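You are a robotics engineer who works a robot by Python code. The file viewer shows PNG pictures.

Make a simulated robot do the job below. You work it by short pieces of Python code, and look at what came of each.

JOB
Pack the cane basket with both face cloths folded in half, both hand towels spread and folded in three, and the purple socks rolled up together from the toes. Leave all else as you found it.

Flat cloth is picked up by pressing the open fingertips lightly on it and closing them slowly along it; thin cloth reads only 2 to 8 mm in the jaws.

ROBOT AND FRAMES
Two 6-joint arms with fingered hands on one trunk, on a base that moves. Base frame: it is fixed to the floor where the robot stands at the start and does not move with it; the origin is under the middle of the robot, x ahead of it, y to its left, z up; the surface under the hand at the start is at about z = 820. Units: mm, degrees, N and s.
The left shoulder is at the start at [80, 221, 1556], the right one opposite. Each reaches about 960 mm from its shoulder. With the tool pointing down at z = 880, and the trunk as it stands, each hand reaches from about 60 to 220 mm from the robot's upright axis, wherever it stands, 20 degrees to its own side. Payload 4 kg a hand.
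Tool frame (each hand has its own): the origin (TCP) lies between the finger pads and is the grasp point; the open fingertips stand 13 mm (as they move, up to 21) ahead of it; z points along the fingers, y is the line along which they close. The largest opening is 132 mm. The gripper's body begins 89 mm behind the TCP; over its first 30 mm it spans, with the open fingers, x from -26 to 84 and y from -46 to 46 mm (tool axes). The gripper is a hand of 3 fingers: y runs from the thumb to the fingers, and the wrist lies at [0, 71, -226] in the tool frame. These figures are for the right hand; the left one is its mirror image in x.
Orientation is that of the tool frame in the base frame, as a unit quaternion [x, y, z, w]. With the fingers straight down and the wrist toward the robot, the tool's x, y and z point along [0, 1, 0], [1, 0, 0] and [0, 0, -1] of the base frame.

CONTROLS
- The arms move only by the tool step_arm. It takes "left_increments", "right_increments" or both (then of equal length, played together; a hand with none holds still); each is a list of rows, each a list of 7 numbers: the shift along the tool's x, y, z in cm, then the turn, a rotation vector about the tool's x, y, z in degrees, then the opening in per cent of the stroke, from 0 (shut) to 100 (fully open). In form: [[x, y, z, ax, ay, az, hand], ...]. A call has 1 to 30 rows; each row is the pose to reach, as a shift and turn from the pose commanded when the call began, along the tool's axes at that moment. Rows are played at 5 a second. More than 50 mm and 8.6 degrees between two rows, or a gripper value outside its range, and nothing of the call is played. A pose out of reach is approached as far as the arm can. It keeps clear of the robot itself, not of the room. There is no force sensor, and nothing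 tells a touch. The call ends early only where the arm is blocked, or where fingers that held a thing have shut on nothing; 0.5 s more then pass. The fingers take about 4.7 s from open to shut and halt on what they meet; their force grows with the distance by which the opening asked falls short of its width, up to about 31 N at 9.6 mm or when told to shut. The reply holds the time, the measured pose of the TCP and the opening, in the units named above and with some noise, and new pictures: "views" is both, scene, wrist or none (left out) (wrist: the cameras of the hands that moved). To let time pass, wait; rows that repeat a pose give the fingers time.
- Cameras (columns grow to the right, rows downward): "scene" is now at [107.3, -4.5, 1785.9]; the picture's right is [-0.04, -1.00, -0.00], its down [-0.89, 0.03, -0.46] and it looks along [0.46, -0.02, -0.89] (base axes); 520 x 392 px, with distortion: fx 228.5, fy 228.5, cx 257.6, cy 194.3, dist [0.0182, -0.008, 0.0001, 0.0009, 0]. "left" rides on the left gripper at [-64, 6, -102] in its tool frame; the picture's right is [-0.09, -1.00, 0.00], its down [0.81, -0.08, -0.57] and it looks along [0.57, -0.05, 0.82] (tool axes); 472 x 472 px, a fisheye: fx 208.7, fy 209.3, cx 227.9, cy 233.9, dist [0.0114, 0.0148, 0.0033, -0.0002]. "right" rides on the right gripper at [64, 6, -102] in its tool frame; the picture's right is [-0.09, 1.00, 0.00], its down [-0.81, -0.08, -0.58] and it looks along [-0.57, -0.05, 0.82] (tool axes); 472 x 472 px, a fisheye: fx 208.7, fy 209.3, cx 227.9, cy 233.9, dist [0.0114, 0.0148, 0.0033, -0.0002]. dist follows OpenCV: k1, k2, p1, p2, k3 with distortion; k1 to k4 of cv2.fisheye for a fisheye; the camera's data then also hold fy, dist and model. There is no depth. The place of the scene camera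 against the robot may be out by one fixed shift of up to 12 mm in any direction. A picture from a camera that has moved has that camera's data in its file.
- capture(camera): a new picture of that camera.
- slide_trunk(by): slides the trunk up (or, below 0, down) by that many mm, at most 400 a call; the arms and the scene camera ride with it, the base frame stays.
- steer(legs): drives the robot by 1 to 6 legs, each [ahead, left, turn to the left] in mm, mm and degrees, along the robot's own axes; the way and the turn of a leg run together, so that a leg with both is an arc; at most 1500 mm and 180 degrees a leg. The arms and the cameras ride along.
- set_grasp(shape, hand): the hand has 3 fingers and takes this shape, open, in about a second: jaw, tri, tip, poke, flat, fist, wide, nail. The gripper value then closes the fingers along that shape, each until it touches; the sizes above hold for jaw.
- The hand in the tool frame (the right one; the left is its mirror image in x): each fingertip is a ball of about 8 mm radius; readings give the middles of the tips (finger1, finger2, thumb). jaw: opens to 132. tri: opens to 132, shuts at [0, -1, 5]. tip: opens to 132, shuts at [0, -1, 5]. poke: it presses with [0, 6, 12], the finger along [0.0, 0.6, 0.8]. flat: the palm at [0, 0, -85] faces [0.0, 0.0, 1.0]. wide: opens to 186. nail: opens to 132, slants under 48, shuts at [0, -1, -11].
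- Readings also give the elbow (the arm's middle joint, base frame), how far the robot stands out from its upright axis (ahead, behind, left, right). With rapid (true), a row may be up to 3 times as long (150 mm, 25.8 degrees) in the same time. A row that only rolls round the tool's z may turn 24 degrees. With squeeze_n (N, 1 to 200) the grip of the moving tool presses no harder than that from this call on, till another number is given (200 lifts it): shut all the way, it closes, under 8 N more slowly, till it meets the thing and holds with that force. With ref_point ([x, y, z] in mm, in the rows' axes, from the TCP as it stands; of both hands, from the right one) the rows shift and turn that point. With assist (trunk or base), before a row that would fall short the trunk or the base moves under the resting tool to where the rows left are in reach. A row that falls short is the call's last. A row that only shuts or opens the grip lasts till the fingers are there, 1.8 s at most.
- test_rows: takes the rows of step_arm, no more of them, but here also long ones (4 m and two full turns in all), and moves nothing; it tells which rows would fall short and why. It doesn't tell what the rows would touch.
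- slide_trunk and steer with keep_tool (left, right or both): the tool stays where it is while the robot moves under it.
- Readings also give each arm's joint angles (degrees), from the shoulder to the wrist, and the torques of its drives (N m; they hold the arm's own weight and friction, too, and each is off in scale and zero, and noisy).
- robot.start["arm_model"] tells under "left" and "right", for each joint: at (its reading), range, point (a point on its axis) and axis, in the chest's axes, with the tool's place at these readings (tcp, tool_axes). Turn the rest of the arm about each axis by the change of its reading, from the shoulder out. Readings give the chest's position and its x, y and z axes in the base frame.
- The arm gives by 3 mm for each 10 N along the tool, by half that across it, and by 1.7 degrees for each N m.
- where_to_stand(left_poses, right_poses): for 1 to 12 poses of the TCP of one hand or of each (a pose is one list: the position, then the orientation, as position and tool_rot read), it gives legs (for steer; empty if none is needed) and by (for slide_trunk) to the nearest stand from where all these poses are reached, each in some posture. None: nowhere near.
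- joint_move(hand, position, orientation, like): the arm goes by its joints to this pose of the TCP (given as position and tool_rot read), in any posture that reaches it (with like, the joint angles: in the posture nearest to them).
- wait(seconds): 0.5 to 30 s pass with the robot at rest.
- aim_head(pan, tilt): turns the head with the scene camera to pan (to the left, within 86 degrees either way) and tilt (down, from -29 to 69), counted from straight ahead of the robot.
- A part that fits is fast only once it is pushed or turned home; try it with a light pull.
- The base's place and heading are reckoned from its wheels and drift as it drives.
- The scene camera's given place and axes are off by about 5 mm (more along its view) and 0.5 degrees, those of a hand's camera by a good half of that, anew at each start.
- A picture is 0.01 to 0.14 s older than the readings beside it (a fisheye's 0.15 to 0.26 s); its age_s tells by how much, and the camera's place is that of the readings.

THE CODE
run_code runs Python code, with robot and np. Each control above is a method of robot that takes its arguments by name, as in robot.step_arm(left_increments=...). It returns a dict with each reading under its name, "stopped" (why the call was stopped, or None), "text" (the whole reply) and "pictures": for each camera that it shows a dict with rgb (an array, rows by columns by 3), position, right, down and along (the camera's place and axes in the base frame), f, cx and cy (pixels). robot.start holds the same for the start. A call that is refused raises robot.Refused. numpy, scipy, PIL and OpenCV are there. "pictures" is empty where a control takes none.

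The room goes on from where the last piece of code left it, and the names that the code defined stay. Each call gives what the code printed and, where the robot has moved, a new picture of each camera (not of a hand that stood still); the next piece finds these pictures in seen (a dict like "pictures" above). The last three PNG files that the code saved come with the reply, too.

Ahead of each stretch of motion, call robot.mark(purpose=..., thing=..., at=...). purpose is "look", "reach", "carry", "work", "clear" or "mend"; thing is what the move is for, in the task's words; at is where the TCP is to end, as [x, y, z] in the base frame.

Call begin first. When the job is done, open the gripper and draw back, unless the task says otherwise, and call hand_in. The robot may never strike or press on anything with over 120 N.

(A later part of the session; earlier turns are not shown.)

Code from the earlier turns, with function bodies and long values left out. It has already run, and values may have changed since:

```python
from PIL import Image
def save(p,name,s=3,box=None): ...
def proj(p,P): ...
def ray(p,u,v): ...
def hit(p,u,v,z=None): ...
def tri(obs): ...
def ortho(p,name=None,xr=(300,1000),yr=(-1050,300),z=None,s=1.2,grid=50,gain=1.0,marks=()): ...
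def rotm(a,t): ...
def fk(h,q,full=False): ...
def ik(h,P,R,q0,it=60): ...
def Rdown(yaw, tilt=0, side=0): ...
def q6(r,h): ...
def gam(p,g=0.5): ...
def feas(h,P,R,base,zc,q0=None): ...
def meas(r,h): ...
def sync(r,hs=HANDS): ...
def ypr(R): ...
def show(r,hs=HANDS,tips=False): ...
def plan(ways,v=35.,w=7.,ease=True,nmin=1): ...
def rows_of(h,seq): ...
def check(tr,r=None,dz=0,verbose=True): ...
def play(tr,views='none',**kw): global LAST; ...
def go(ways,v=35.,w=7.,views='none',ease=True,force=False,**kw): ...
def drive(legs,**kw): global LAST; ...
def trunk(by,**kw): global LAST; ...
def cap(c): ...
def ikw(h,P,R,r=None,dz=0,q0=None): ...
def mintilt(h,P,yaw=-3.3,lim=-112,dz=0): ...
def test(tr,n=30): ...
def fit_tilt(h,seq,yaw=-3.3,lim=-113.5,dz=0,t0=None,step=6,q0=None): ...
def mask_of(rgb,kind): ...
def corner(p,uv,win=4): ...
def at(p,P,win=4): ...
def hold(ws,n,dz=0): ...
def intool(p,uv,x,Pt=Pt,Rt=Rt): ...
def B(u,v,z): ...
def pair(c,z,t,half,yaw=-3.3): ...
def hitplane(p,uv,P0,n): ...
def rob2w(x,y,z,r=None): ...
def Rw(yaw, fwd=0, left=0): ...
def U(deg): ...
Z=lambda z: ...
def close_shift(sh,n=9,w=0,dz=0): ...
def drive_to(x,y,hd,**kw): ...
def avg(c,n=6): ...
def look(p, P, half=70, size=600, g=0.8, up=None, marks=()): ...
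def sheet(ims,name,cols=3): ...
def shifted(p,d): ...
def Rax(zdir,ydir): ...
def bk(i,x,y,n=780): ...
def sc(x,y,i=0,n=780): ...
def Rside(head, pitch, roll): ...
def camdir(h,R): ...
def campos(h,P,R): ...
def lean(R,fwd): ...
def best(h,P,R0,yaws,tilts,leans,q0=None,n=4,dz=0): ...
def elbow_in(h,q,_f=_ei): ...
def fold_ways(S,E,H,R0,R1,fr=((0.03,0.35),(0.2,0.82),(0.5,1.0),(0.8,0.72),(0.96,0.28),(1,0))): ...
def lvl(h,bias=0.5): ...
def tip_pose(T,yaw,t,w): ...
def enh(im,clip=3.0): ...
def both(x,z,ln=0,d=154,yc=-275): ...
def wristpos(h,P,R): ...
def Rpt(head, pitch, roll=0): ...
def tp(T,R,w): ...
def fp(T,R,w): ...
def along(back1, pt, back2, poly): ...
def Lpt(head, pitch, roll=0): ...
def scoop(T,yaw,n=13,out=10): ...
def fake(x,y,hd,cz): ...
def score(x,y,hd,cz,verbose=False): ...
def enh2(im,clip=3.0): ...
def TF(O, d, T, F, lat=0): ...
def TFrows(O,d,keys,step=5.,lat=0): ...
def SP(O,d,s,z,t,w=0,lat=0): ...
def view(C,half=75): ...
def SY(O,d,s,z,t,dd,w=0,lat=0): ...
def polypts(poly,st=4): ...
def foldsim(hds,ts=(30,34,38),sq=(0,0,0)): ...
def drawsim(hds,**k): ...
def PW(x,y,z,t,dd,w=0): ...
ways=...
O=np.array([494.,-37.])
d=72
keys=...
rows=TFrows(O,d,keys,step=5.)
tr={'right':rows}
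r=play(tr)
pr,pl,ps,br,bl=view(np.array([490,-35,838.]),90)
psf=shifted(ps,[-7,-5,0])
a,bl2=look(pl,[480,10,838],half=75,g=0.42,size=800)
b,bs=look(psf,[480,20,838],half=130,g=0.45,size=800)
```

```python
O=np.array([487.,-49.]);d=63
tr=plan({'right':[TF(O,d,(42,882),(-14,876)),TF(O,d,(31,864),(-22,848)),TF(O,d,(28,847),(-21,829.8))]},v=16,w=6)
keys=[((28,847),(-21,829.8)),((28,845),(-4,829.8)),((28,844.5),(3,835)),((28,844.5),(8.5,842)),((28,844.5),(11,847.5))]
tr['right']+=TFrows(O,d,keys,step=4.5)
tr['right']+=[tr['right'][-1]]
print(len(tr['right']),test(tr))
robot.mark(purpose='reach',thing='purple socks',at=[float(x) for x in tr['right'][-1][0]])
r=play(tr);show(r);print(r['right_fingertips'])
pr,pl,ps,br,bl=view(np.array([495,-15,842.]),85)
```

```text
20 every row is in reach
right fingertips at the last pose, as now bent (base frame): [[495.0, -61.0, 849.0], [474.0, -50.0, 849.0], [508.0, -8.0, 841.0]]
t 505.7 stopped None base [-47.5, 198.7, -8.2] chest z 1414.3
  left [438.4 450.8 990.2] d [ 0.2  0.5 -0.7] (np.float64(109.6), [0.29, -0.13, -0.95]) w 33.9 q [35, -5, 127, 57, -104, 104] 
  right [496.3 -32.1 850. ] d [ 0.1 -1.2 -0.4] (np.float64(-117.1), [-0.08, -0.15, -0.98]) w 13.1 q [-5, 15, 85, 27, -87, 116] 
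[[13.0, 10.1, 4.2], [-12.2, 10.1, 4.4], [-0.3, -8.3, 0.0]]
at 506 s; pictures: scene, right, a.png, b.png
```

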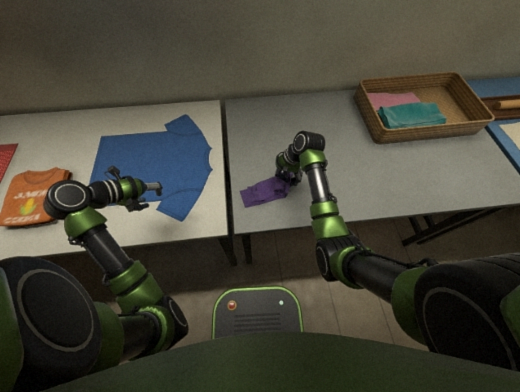

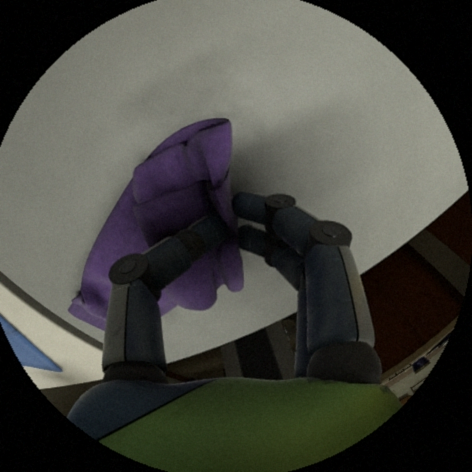

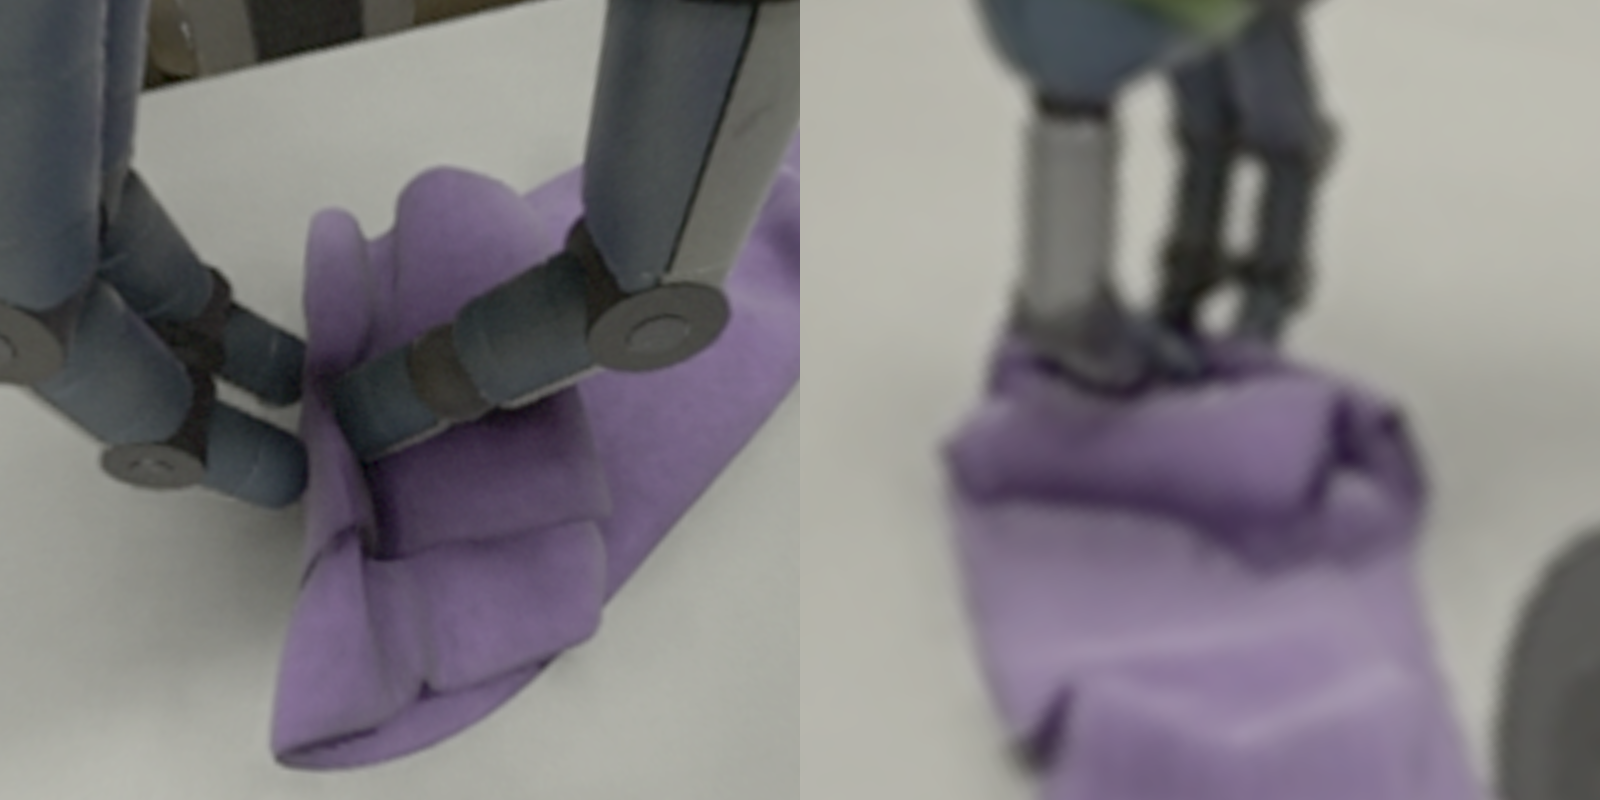

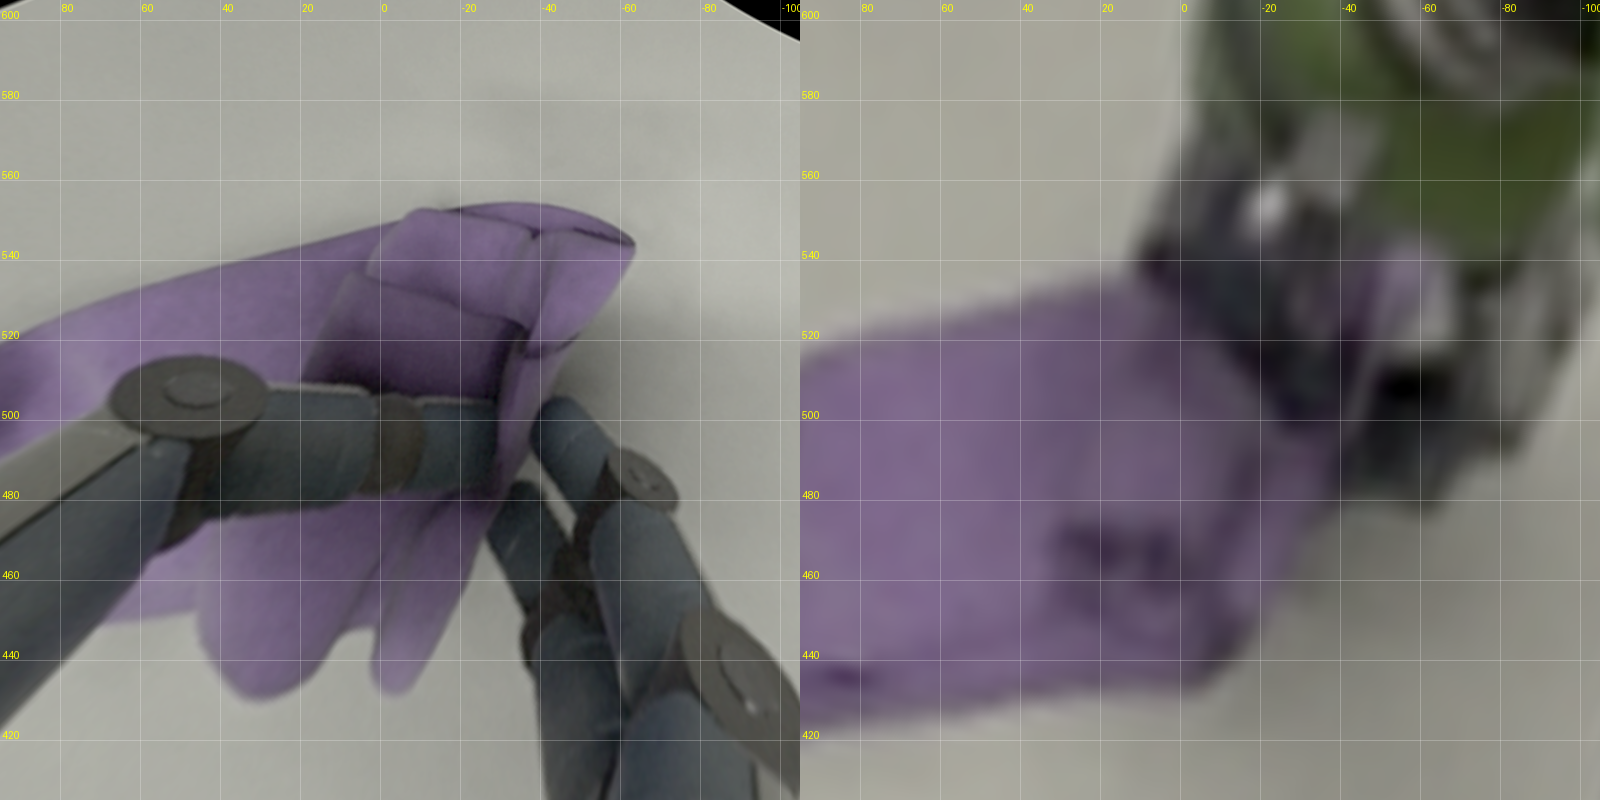

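```python
ways=[PW(497,-24,866,-16,67),PW(498,8,879,-28,80),PW(495,44,874,-39,92),PW(491,69,857,-46,100)]
tr=plan({'right':ways},v=10,w=5)
print(len(tr['right']),test(tr))
robot.mark(purpose='work',thing='purple socks',at=[491,69,857])
r=play(tr);show(r);print(r['right_fingertips'])
pr,pl,ps,br,bl=view(np.array([490,55,840.]),90)
```

```text
14 every row is in reach
right fingertips at the last pose, as now bent (base frame): [[505.0, 61.0, 861.0], [482.0, 57.0, 861.0], [491.0, 74.0, 851.0]]
t 509.7 stopped None base [-47.5, 198.7, -8.2] chest z 1414.3
  left [438.3 451.2 990.1] d [ 0.1  0.9 -0.8] (np.float64(109.6), [0.29, -0.13, -0.95]) w 33.9 q [35, -5, 127, 57, -104, 104] 
  right [491.9  68.8 857. ] d [ 0.9 -0.2  0. ] (np.float64(-79.8), [0.12, -0.71, -0.7]) w 12.3 q [-33, 21, 73, -6, -96, 104] 
[[13.0, 10.1, 4.2], [-12.2, 10.1, 4.4], [0.2, -7.5, -0.3]]
at 510 s; pictures: scene, right, a.png, b.png
```

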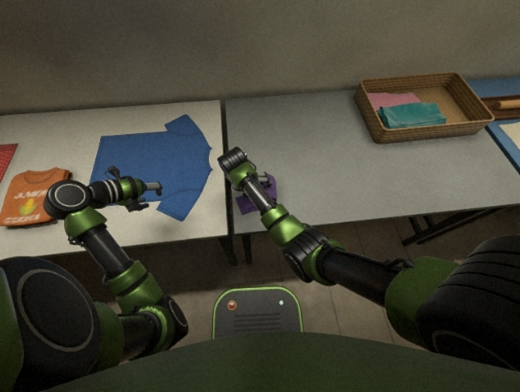

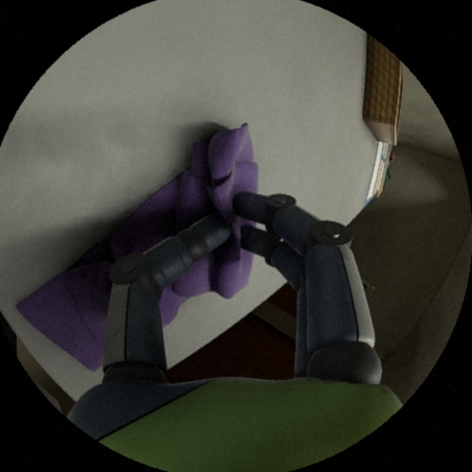

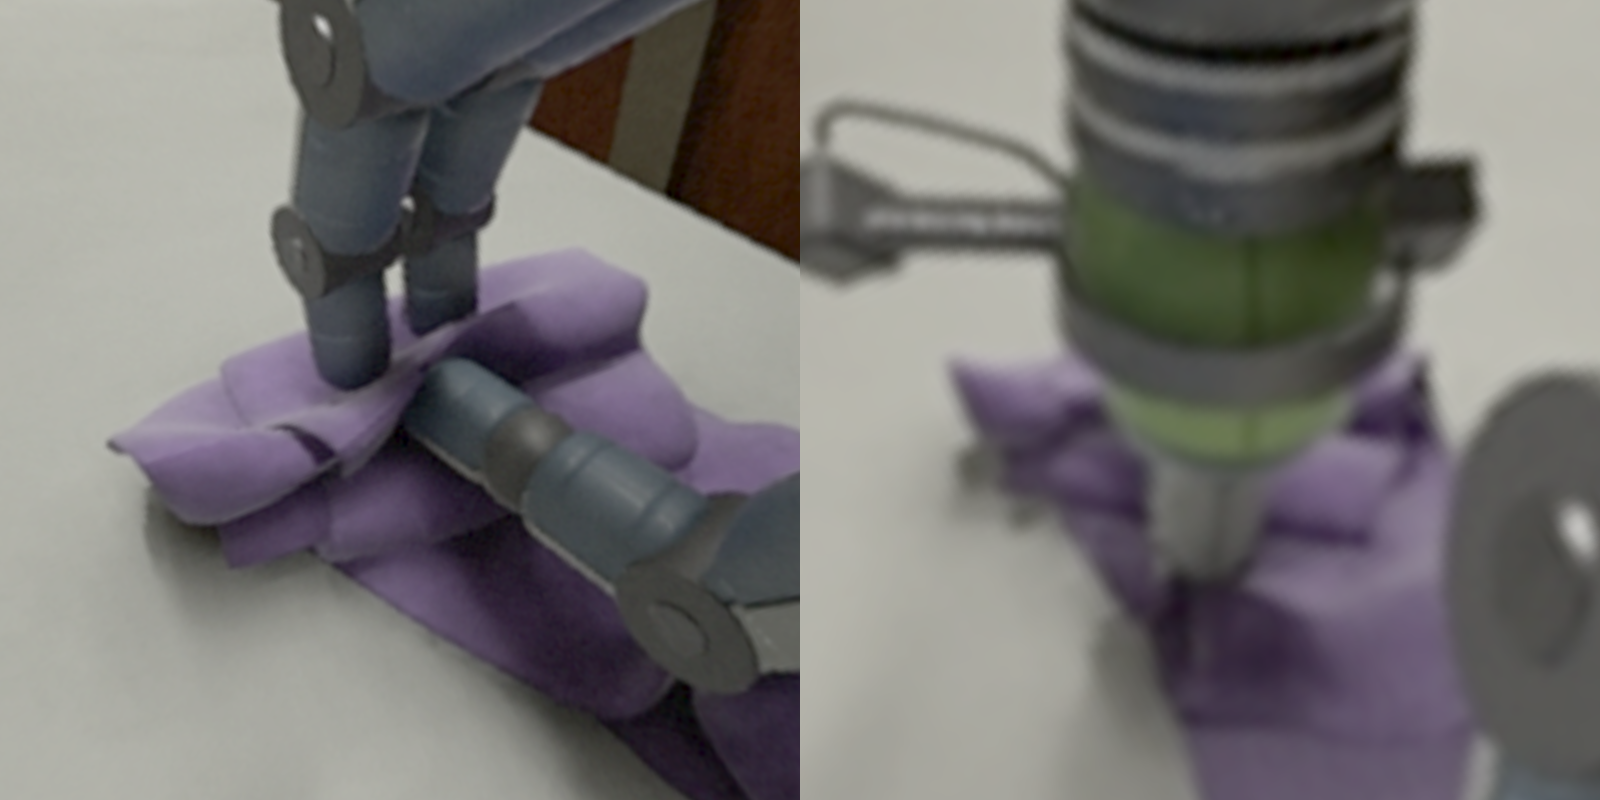

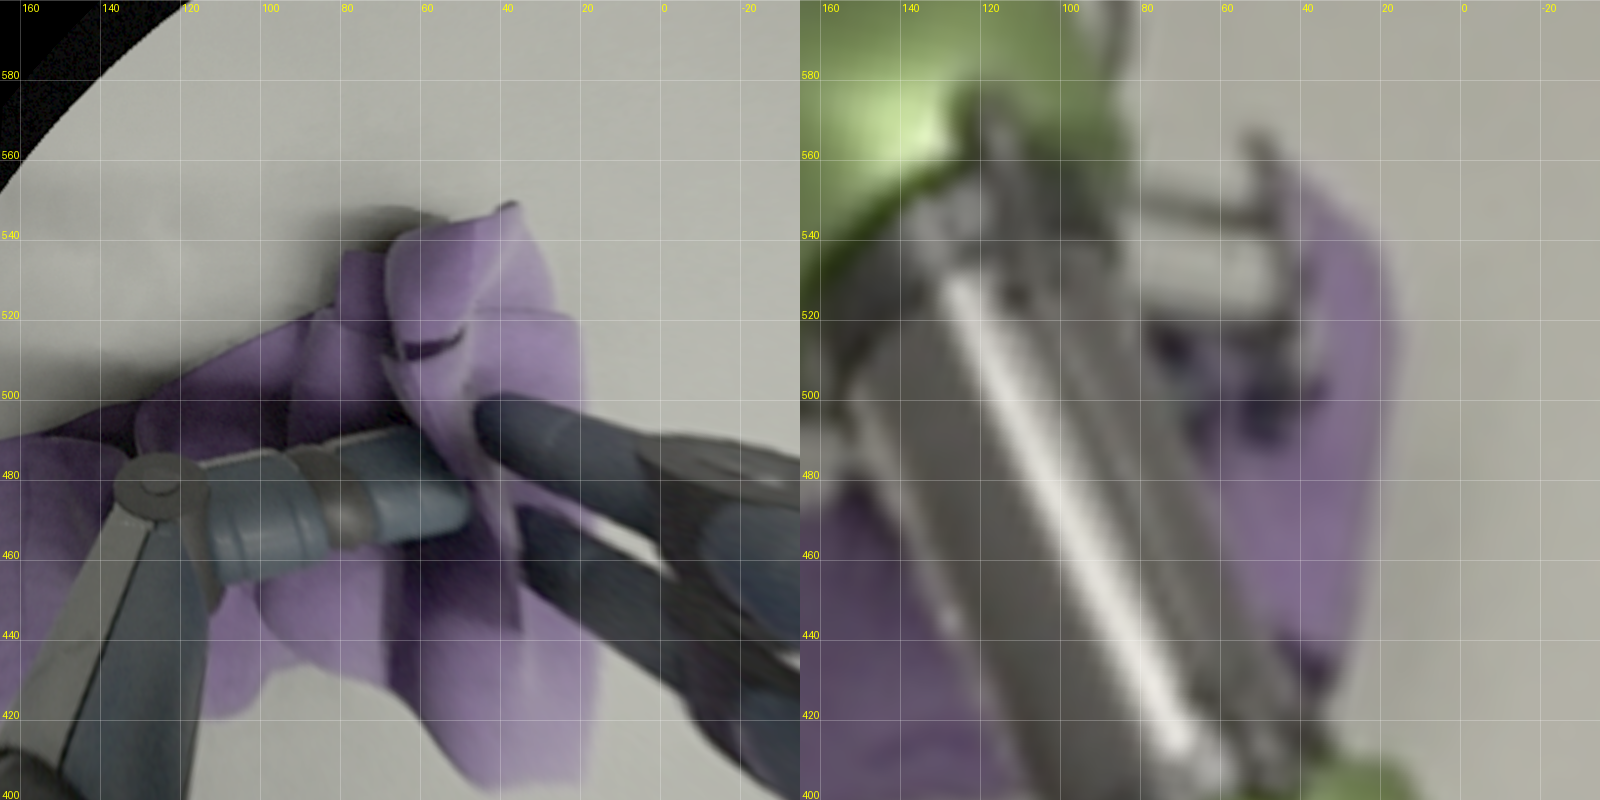

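```python
psf=shifted(ps,[-7,-5,0])
ortho(dict(psf,rgb=gam(psf,0.55)),'b.png',xr=(360,580),yr=(-40,260),z=826,s=4,grid=20)
Image.fromarray(gam(pr,0.5)[100:400,0:330]).resize((1320,1200),Image.BICUBIC).save('a.png')
a,bl2=look(pl,[470,100,832],half=110,g=0.45,size=900);Image.fromarray(a).save('c.png')
print(pr['position'])
for uv in [(17,305),(93,369)]: print(np.round(hit(pr,*uv,z=823)))
```

```text
[543.6 147.6 932.2]
[474. 192. 823.]
[394. 177. 823.]
at 510 s; pictures: b.png, a.png, c.png
```

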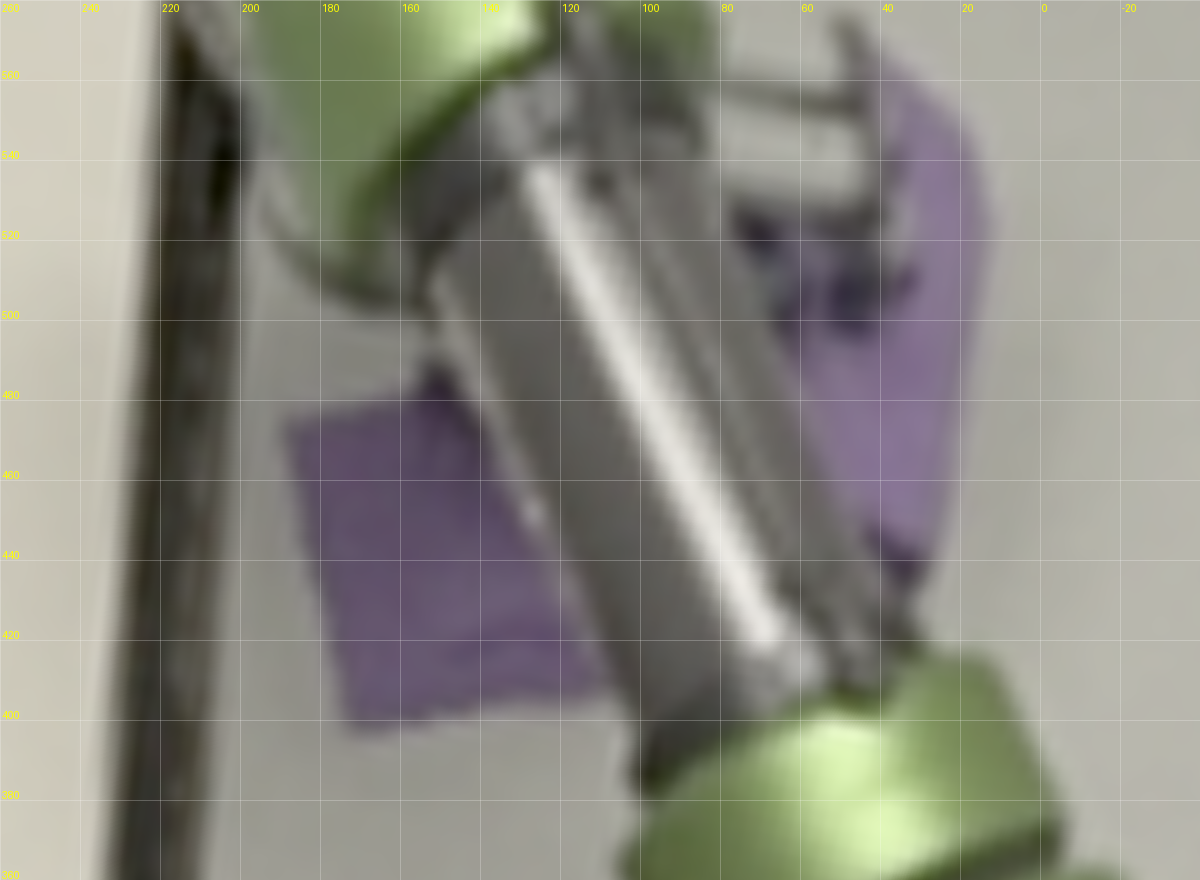

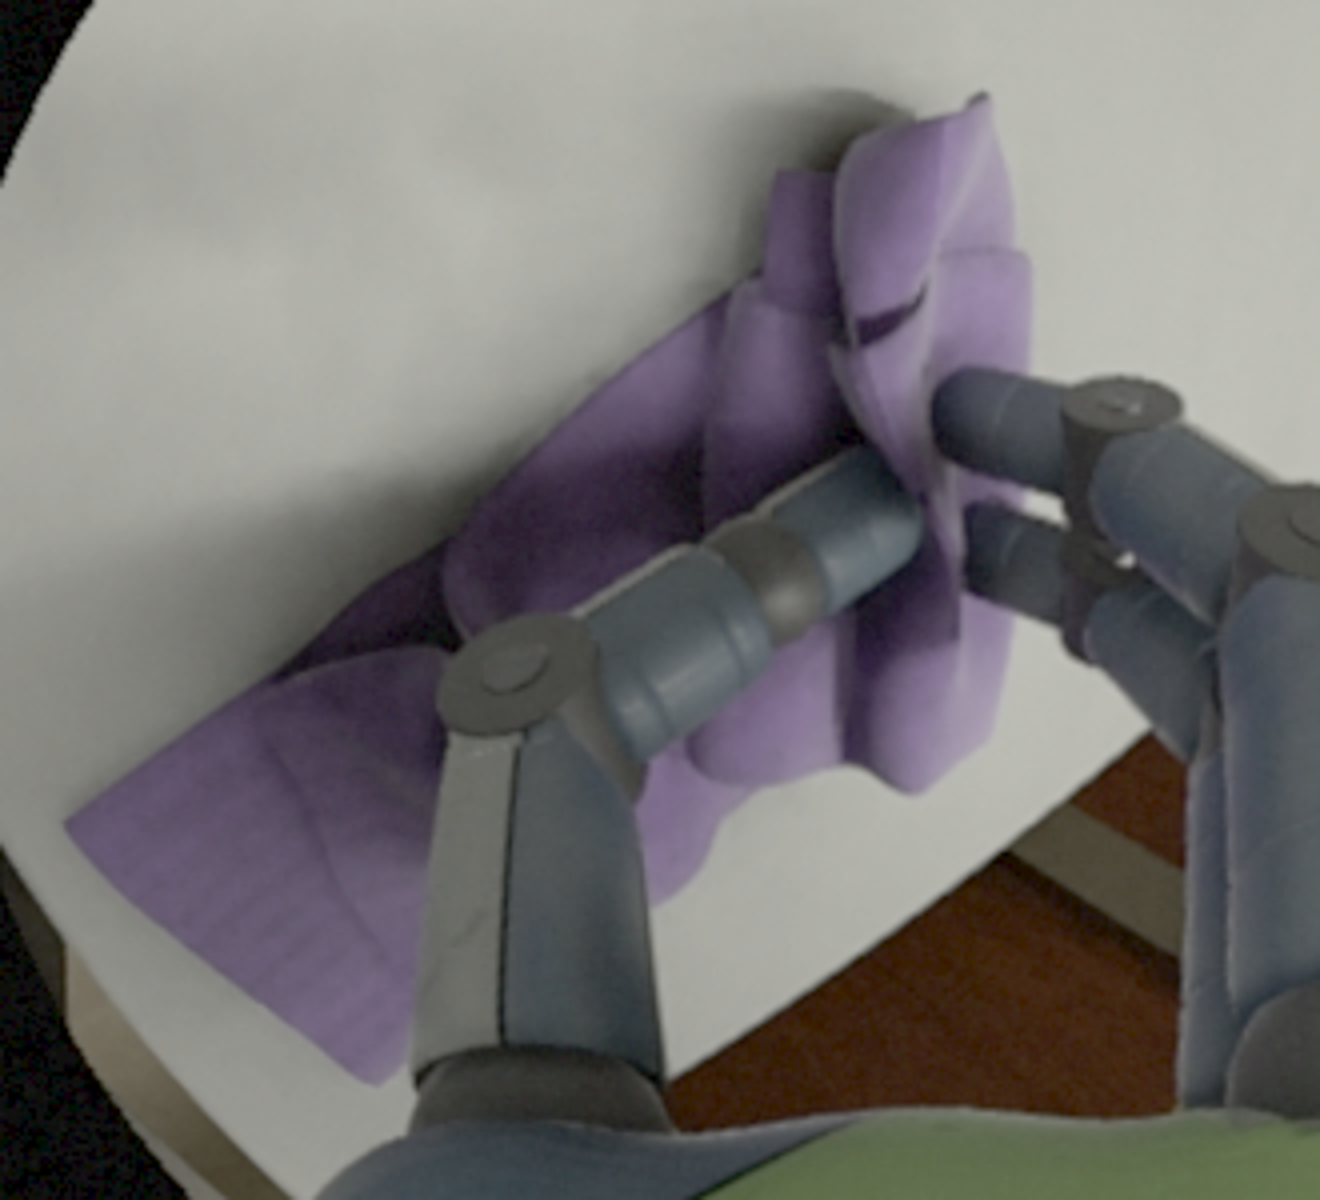

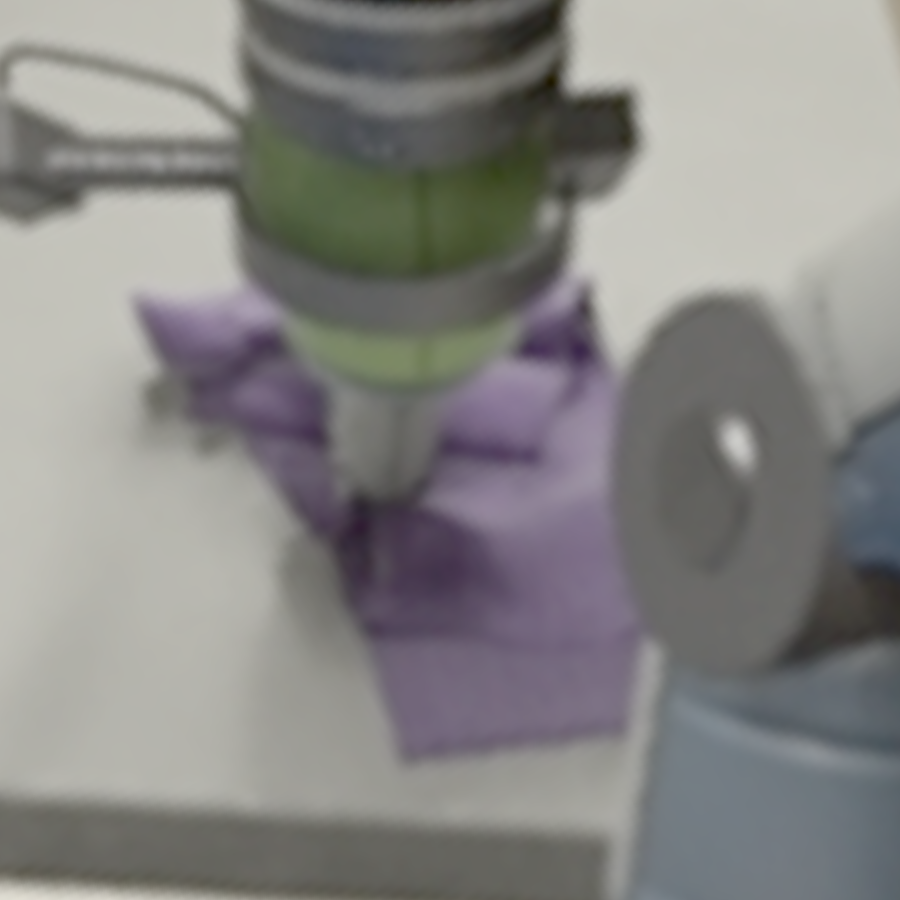

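```python
O=np.array([491.,69.]);d=100
keys=[((2.8,847.6),(-9.3,860.2)),((13,853),(-15,864)),((22,868),(-26,874)),((30,886),(-36,884))]
rows=TFrows(O,d,keys,step=6.)
tr={'right':rows};print(len(rows),test(tr))
robot.mark(purpose='reach',thing='purple socks',at=[float(x) for x in rows[-1][0]])
r=play(tr);show(r)
pr,pl,ps,br,bl=view(np.array([480,70,838.]),95)
psf=shifted(ps,[-7,-5,0])
ortho(dict(psf,rgb=gam(psf,0.55)),'c.png',xr=(360,580),yr=(-40,260),z=826,s=4,grid=20)
```

```text
12 every row is in reach
right fingertips at the last pose, as now bent (base frame): [[506.0, 58.0, 885.0], [482.0, 53.0, 885.0], [491.0, 72.0, 890.0]]
t 512.9 stopped None base [-47.5, 198.7, -8.2] chest z 1414.3
  left [438.2 450.8 990.2] d [ 0.   0.5 -0.7] (np.float64(109.6), [0.29, -0.13, -0.95]) w 33.9 q [35, -5, 127, 57, -104, 104] 
  right [492.1  64.9 889.7] d [ 0.6 -1.   0.2] (np.float64(-79.9), [-0.0, 0.03, -1.0]) w 47.8 q [-11, 19, 84, 43, -105, 93]
at 513 s; pictures: scene, right, a.png, b.png, c.png
```

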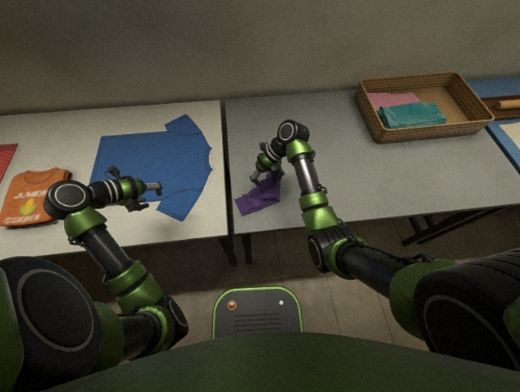

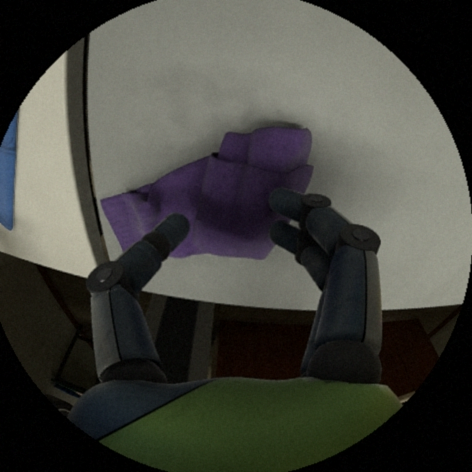

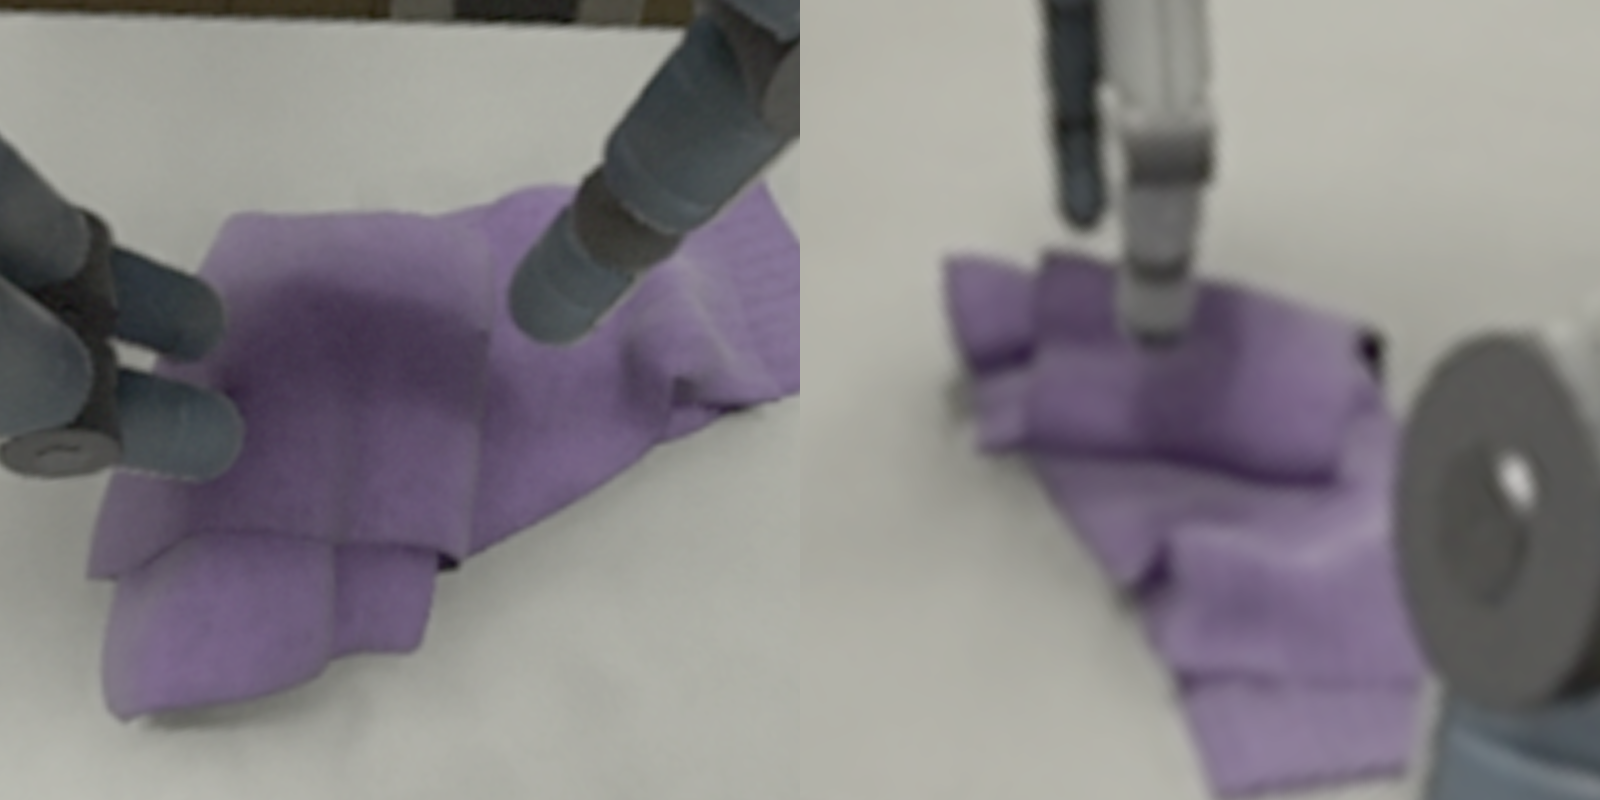

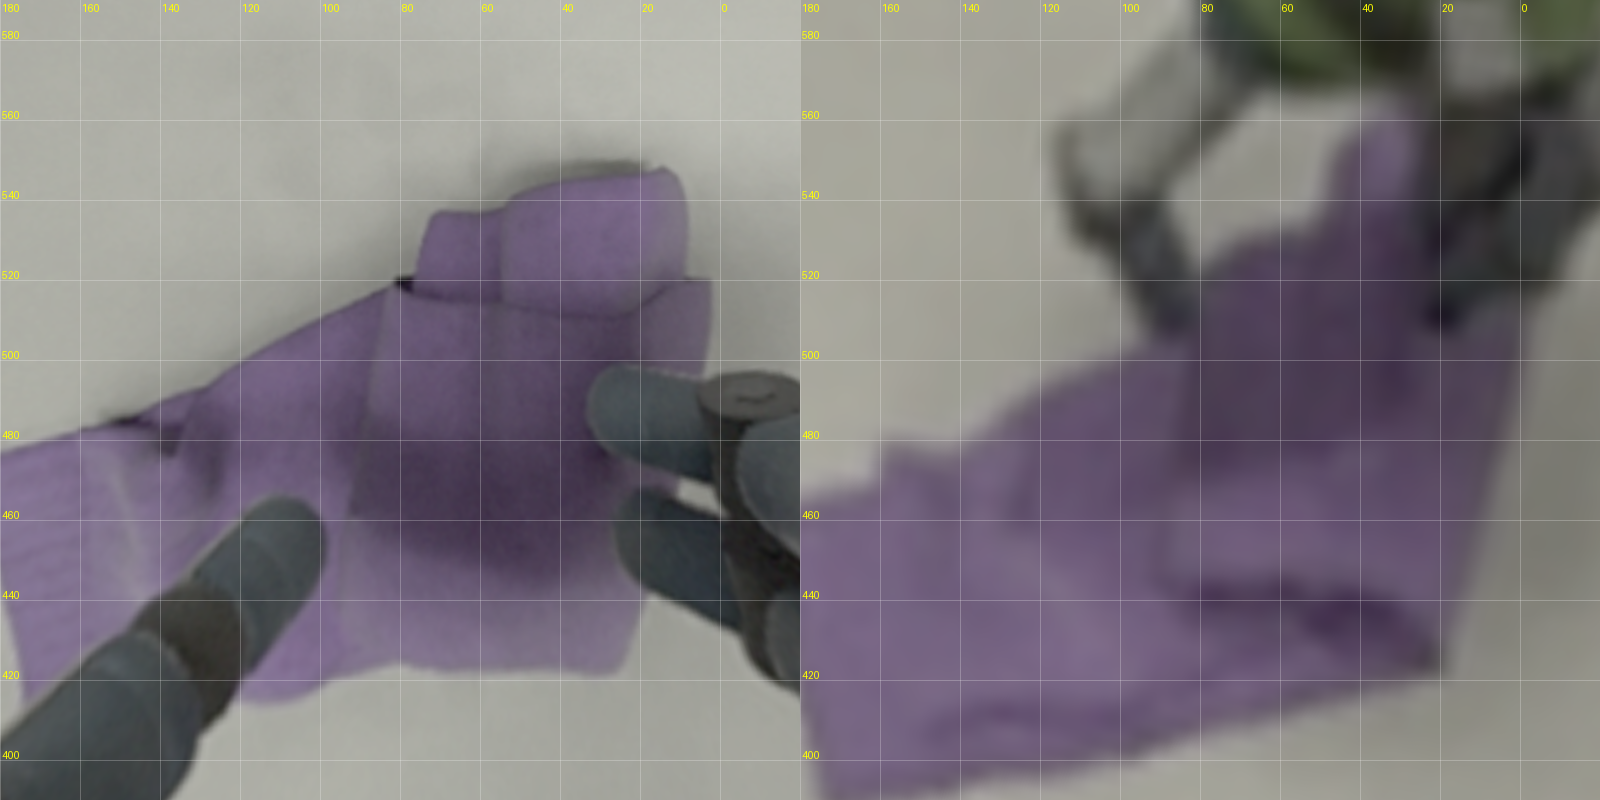

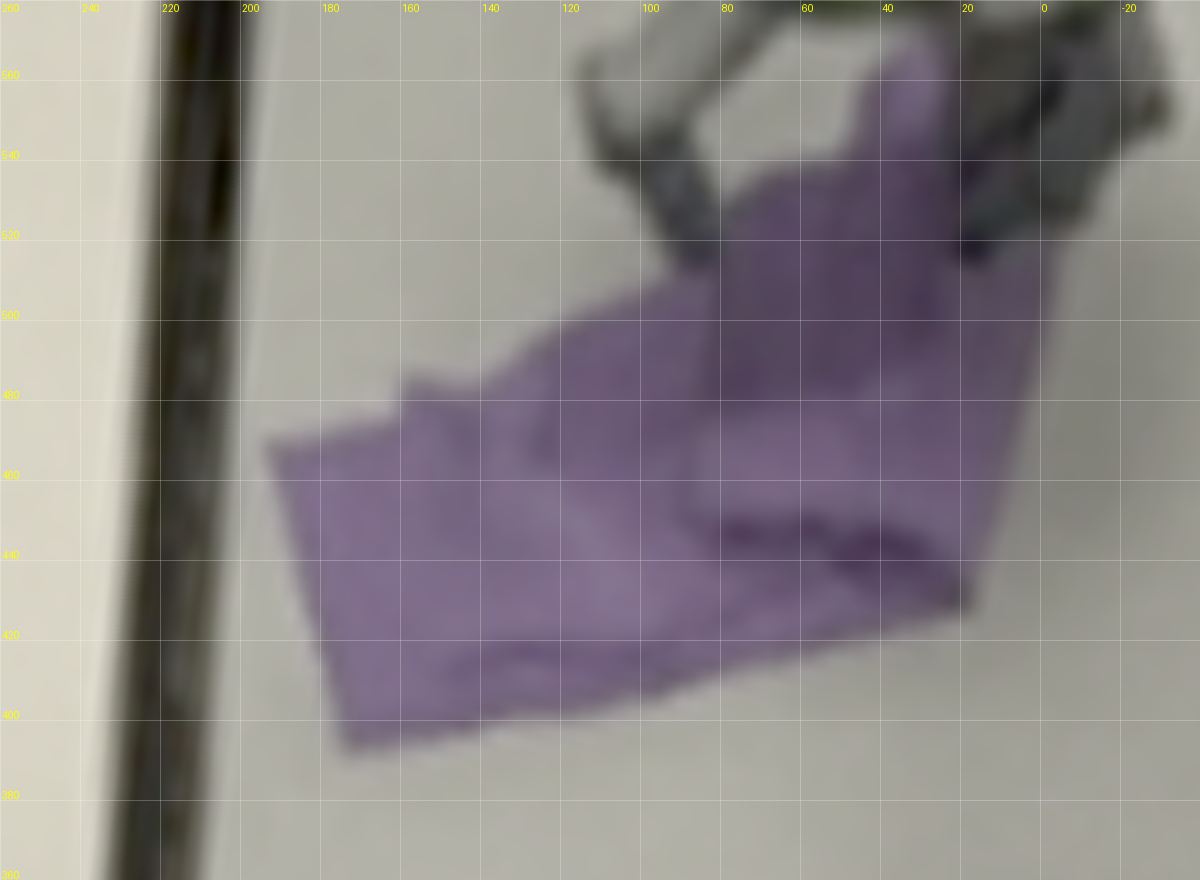

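```python
O=np.array([487.,87.]);d=84
tr=plan({'right':[TF(O,d,(12,860),(-34,868)),TF(O,d,(10,835),(-32,847))]},v=14,w=6)
keys=[((10,835),(-32,847)),((0,835.5),(-31,846.5)),((-8,839),(-30,847)),((-13.5,842),(-29.5,848))]
tr['right']+=TFrows(O,d,keys,step=4.5)
tr['right']+=[tr['right'][-1]]
print(len(tr['right']),test(tr))
robot.mark(purpose='reach',thing='purple socks',at=[float(x) for x in tr['right'][-1][0]])
r=play(tr);show(r);print(r['right_fingertips'])
pr,pl,ps,br,bl=view(np.array([485,62,842.]),85)
```

```text
15 every row is in reach
right fingertips at the last pose, as now bent (base frame): [[494.0, 34.0, 856.0], [470.0, 36.0, 856.0], [489.0, 96.0, 834.0]]
t 517.0 stopped None base [-47.5, 198.7, -8.2] chest z 1414.3
  left [438.2 451.1 990.2] d [ 0.   0.8 -0.7] (np.float64(109.6), [0.29, -0.13, -0.95]) w 33.9 q [35, -5, 127, 57, -104, 104] 
  right [485.3  66.7 849.3] d [ 0.4 -0.5  0.1] (np.float64(-96.1), [-0.04, -0.35, -0.94]) w 11.4 q [-21, 18, 81, 18, -92, 111] 
[[12.2, 7.5, 3.4], [-12.4, 9.0, 2.4], [-0.3, -4.7, -1.7]]
at 517 s; pictures: scene, right, a.png, b.png
```

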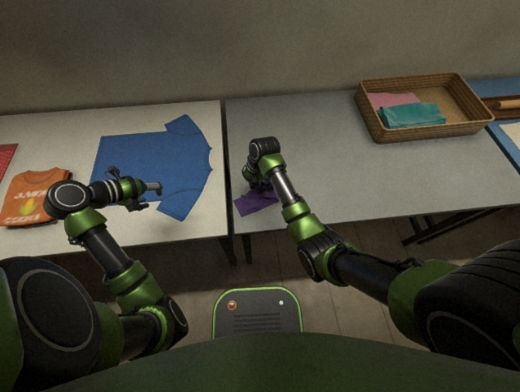

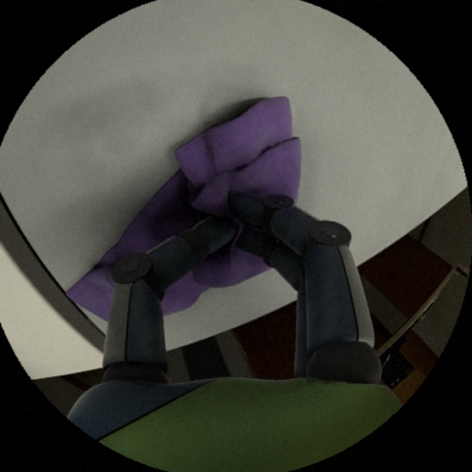

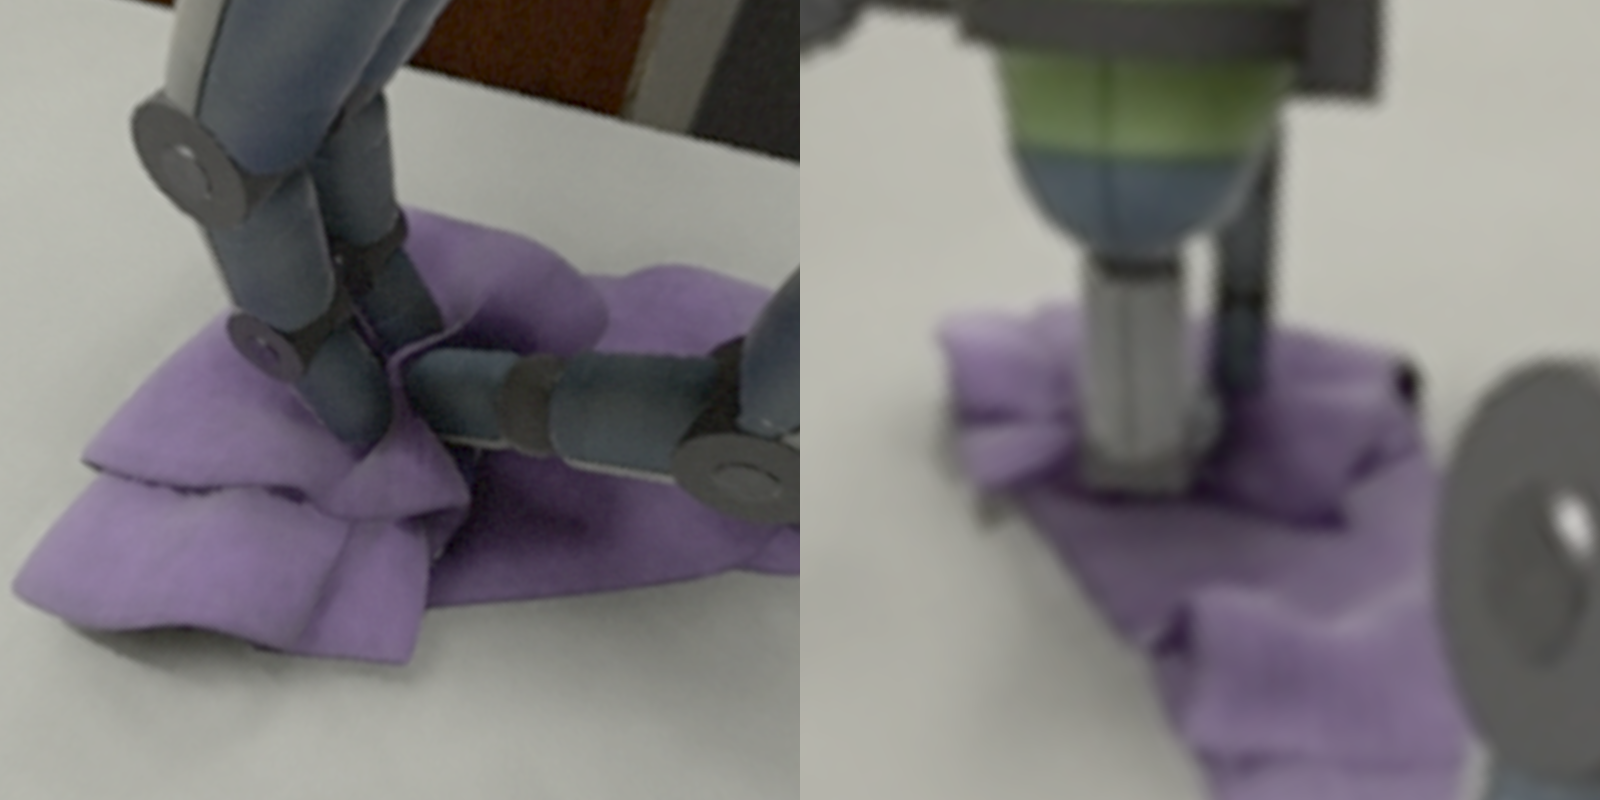

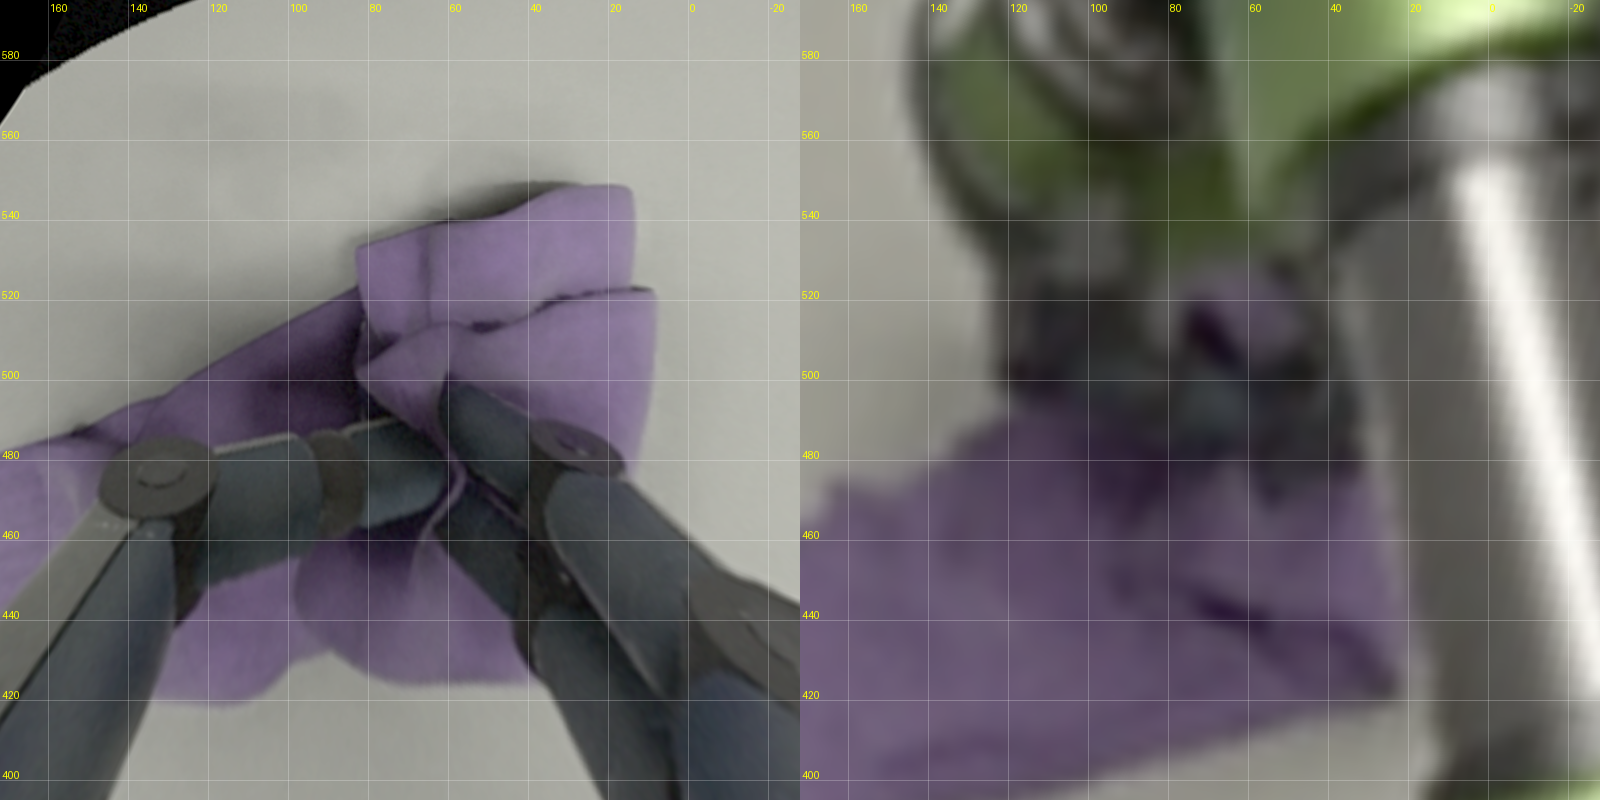

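```python
O=np.array([487.,87.]);d=84
keys=[((-13.5,842),(-29.5,848)),((-2,848),(-36,859)),((10,844),(-47,857)),((10,834.2),(-47,845)),((-6,834.2),(-43,844.3)),((-14,835.5),(-37,844.5)),((-17,838.5),(-33,845.5))]
tr={'right':TFrows(O,d,keys,step=5)}
tr['right']+=[tr['right'][-1]]
print(len(tr['right']),test(tr))
robot.mark(purpose='mend',thing='purple socks',at=[float(x) for x in tr['right'][-1][0]])
r=play(tr);show(r);print(r['right_fingertips'])
pr,pl,ps,br,bl=view(np.array([485,60,842.]),85)
```

```text
17 every row is in reach
right fingertips at the last pose, as now bent (base frame): [[496.0, 54.0, 846.0], [472.0, 55.0, 847.0], [486.0, 68.0, 845.0]]
t 520.6 stopped None base [-47.5, 198.7, -8.2] chest z 1414.3
  left [438.3 451.1 990.1] d [ 0.1  0.8 -0.8] (np.float64(109.6), [0.29, -0.13, -0.95]) w 33.9 q [35, -5, 127, 57, -104, 104] 
  right [484.5  63.5 846.3] d [-0.1 -0.4  0.2] (np.float64(-96.1), [-0.04, -0.4, -0.92]) w 18.9 q [-22, 18, 80, 16, -92, 112] 
[[11.7, 13.9, 2.2], [-12.2, 14.0, 3.9], [0.1, -8.8, -0.4]]
at 521 s; pictures: scene, right, a.png, b.png
```

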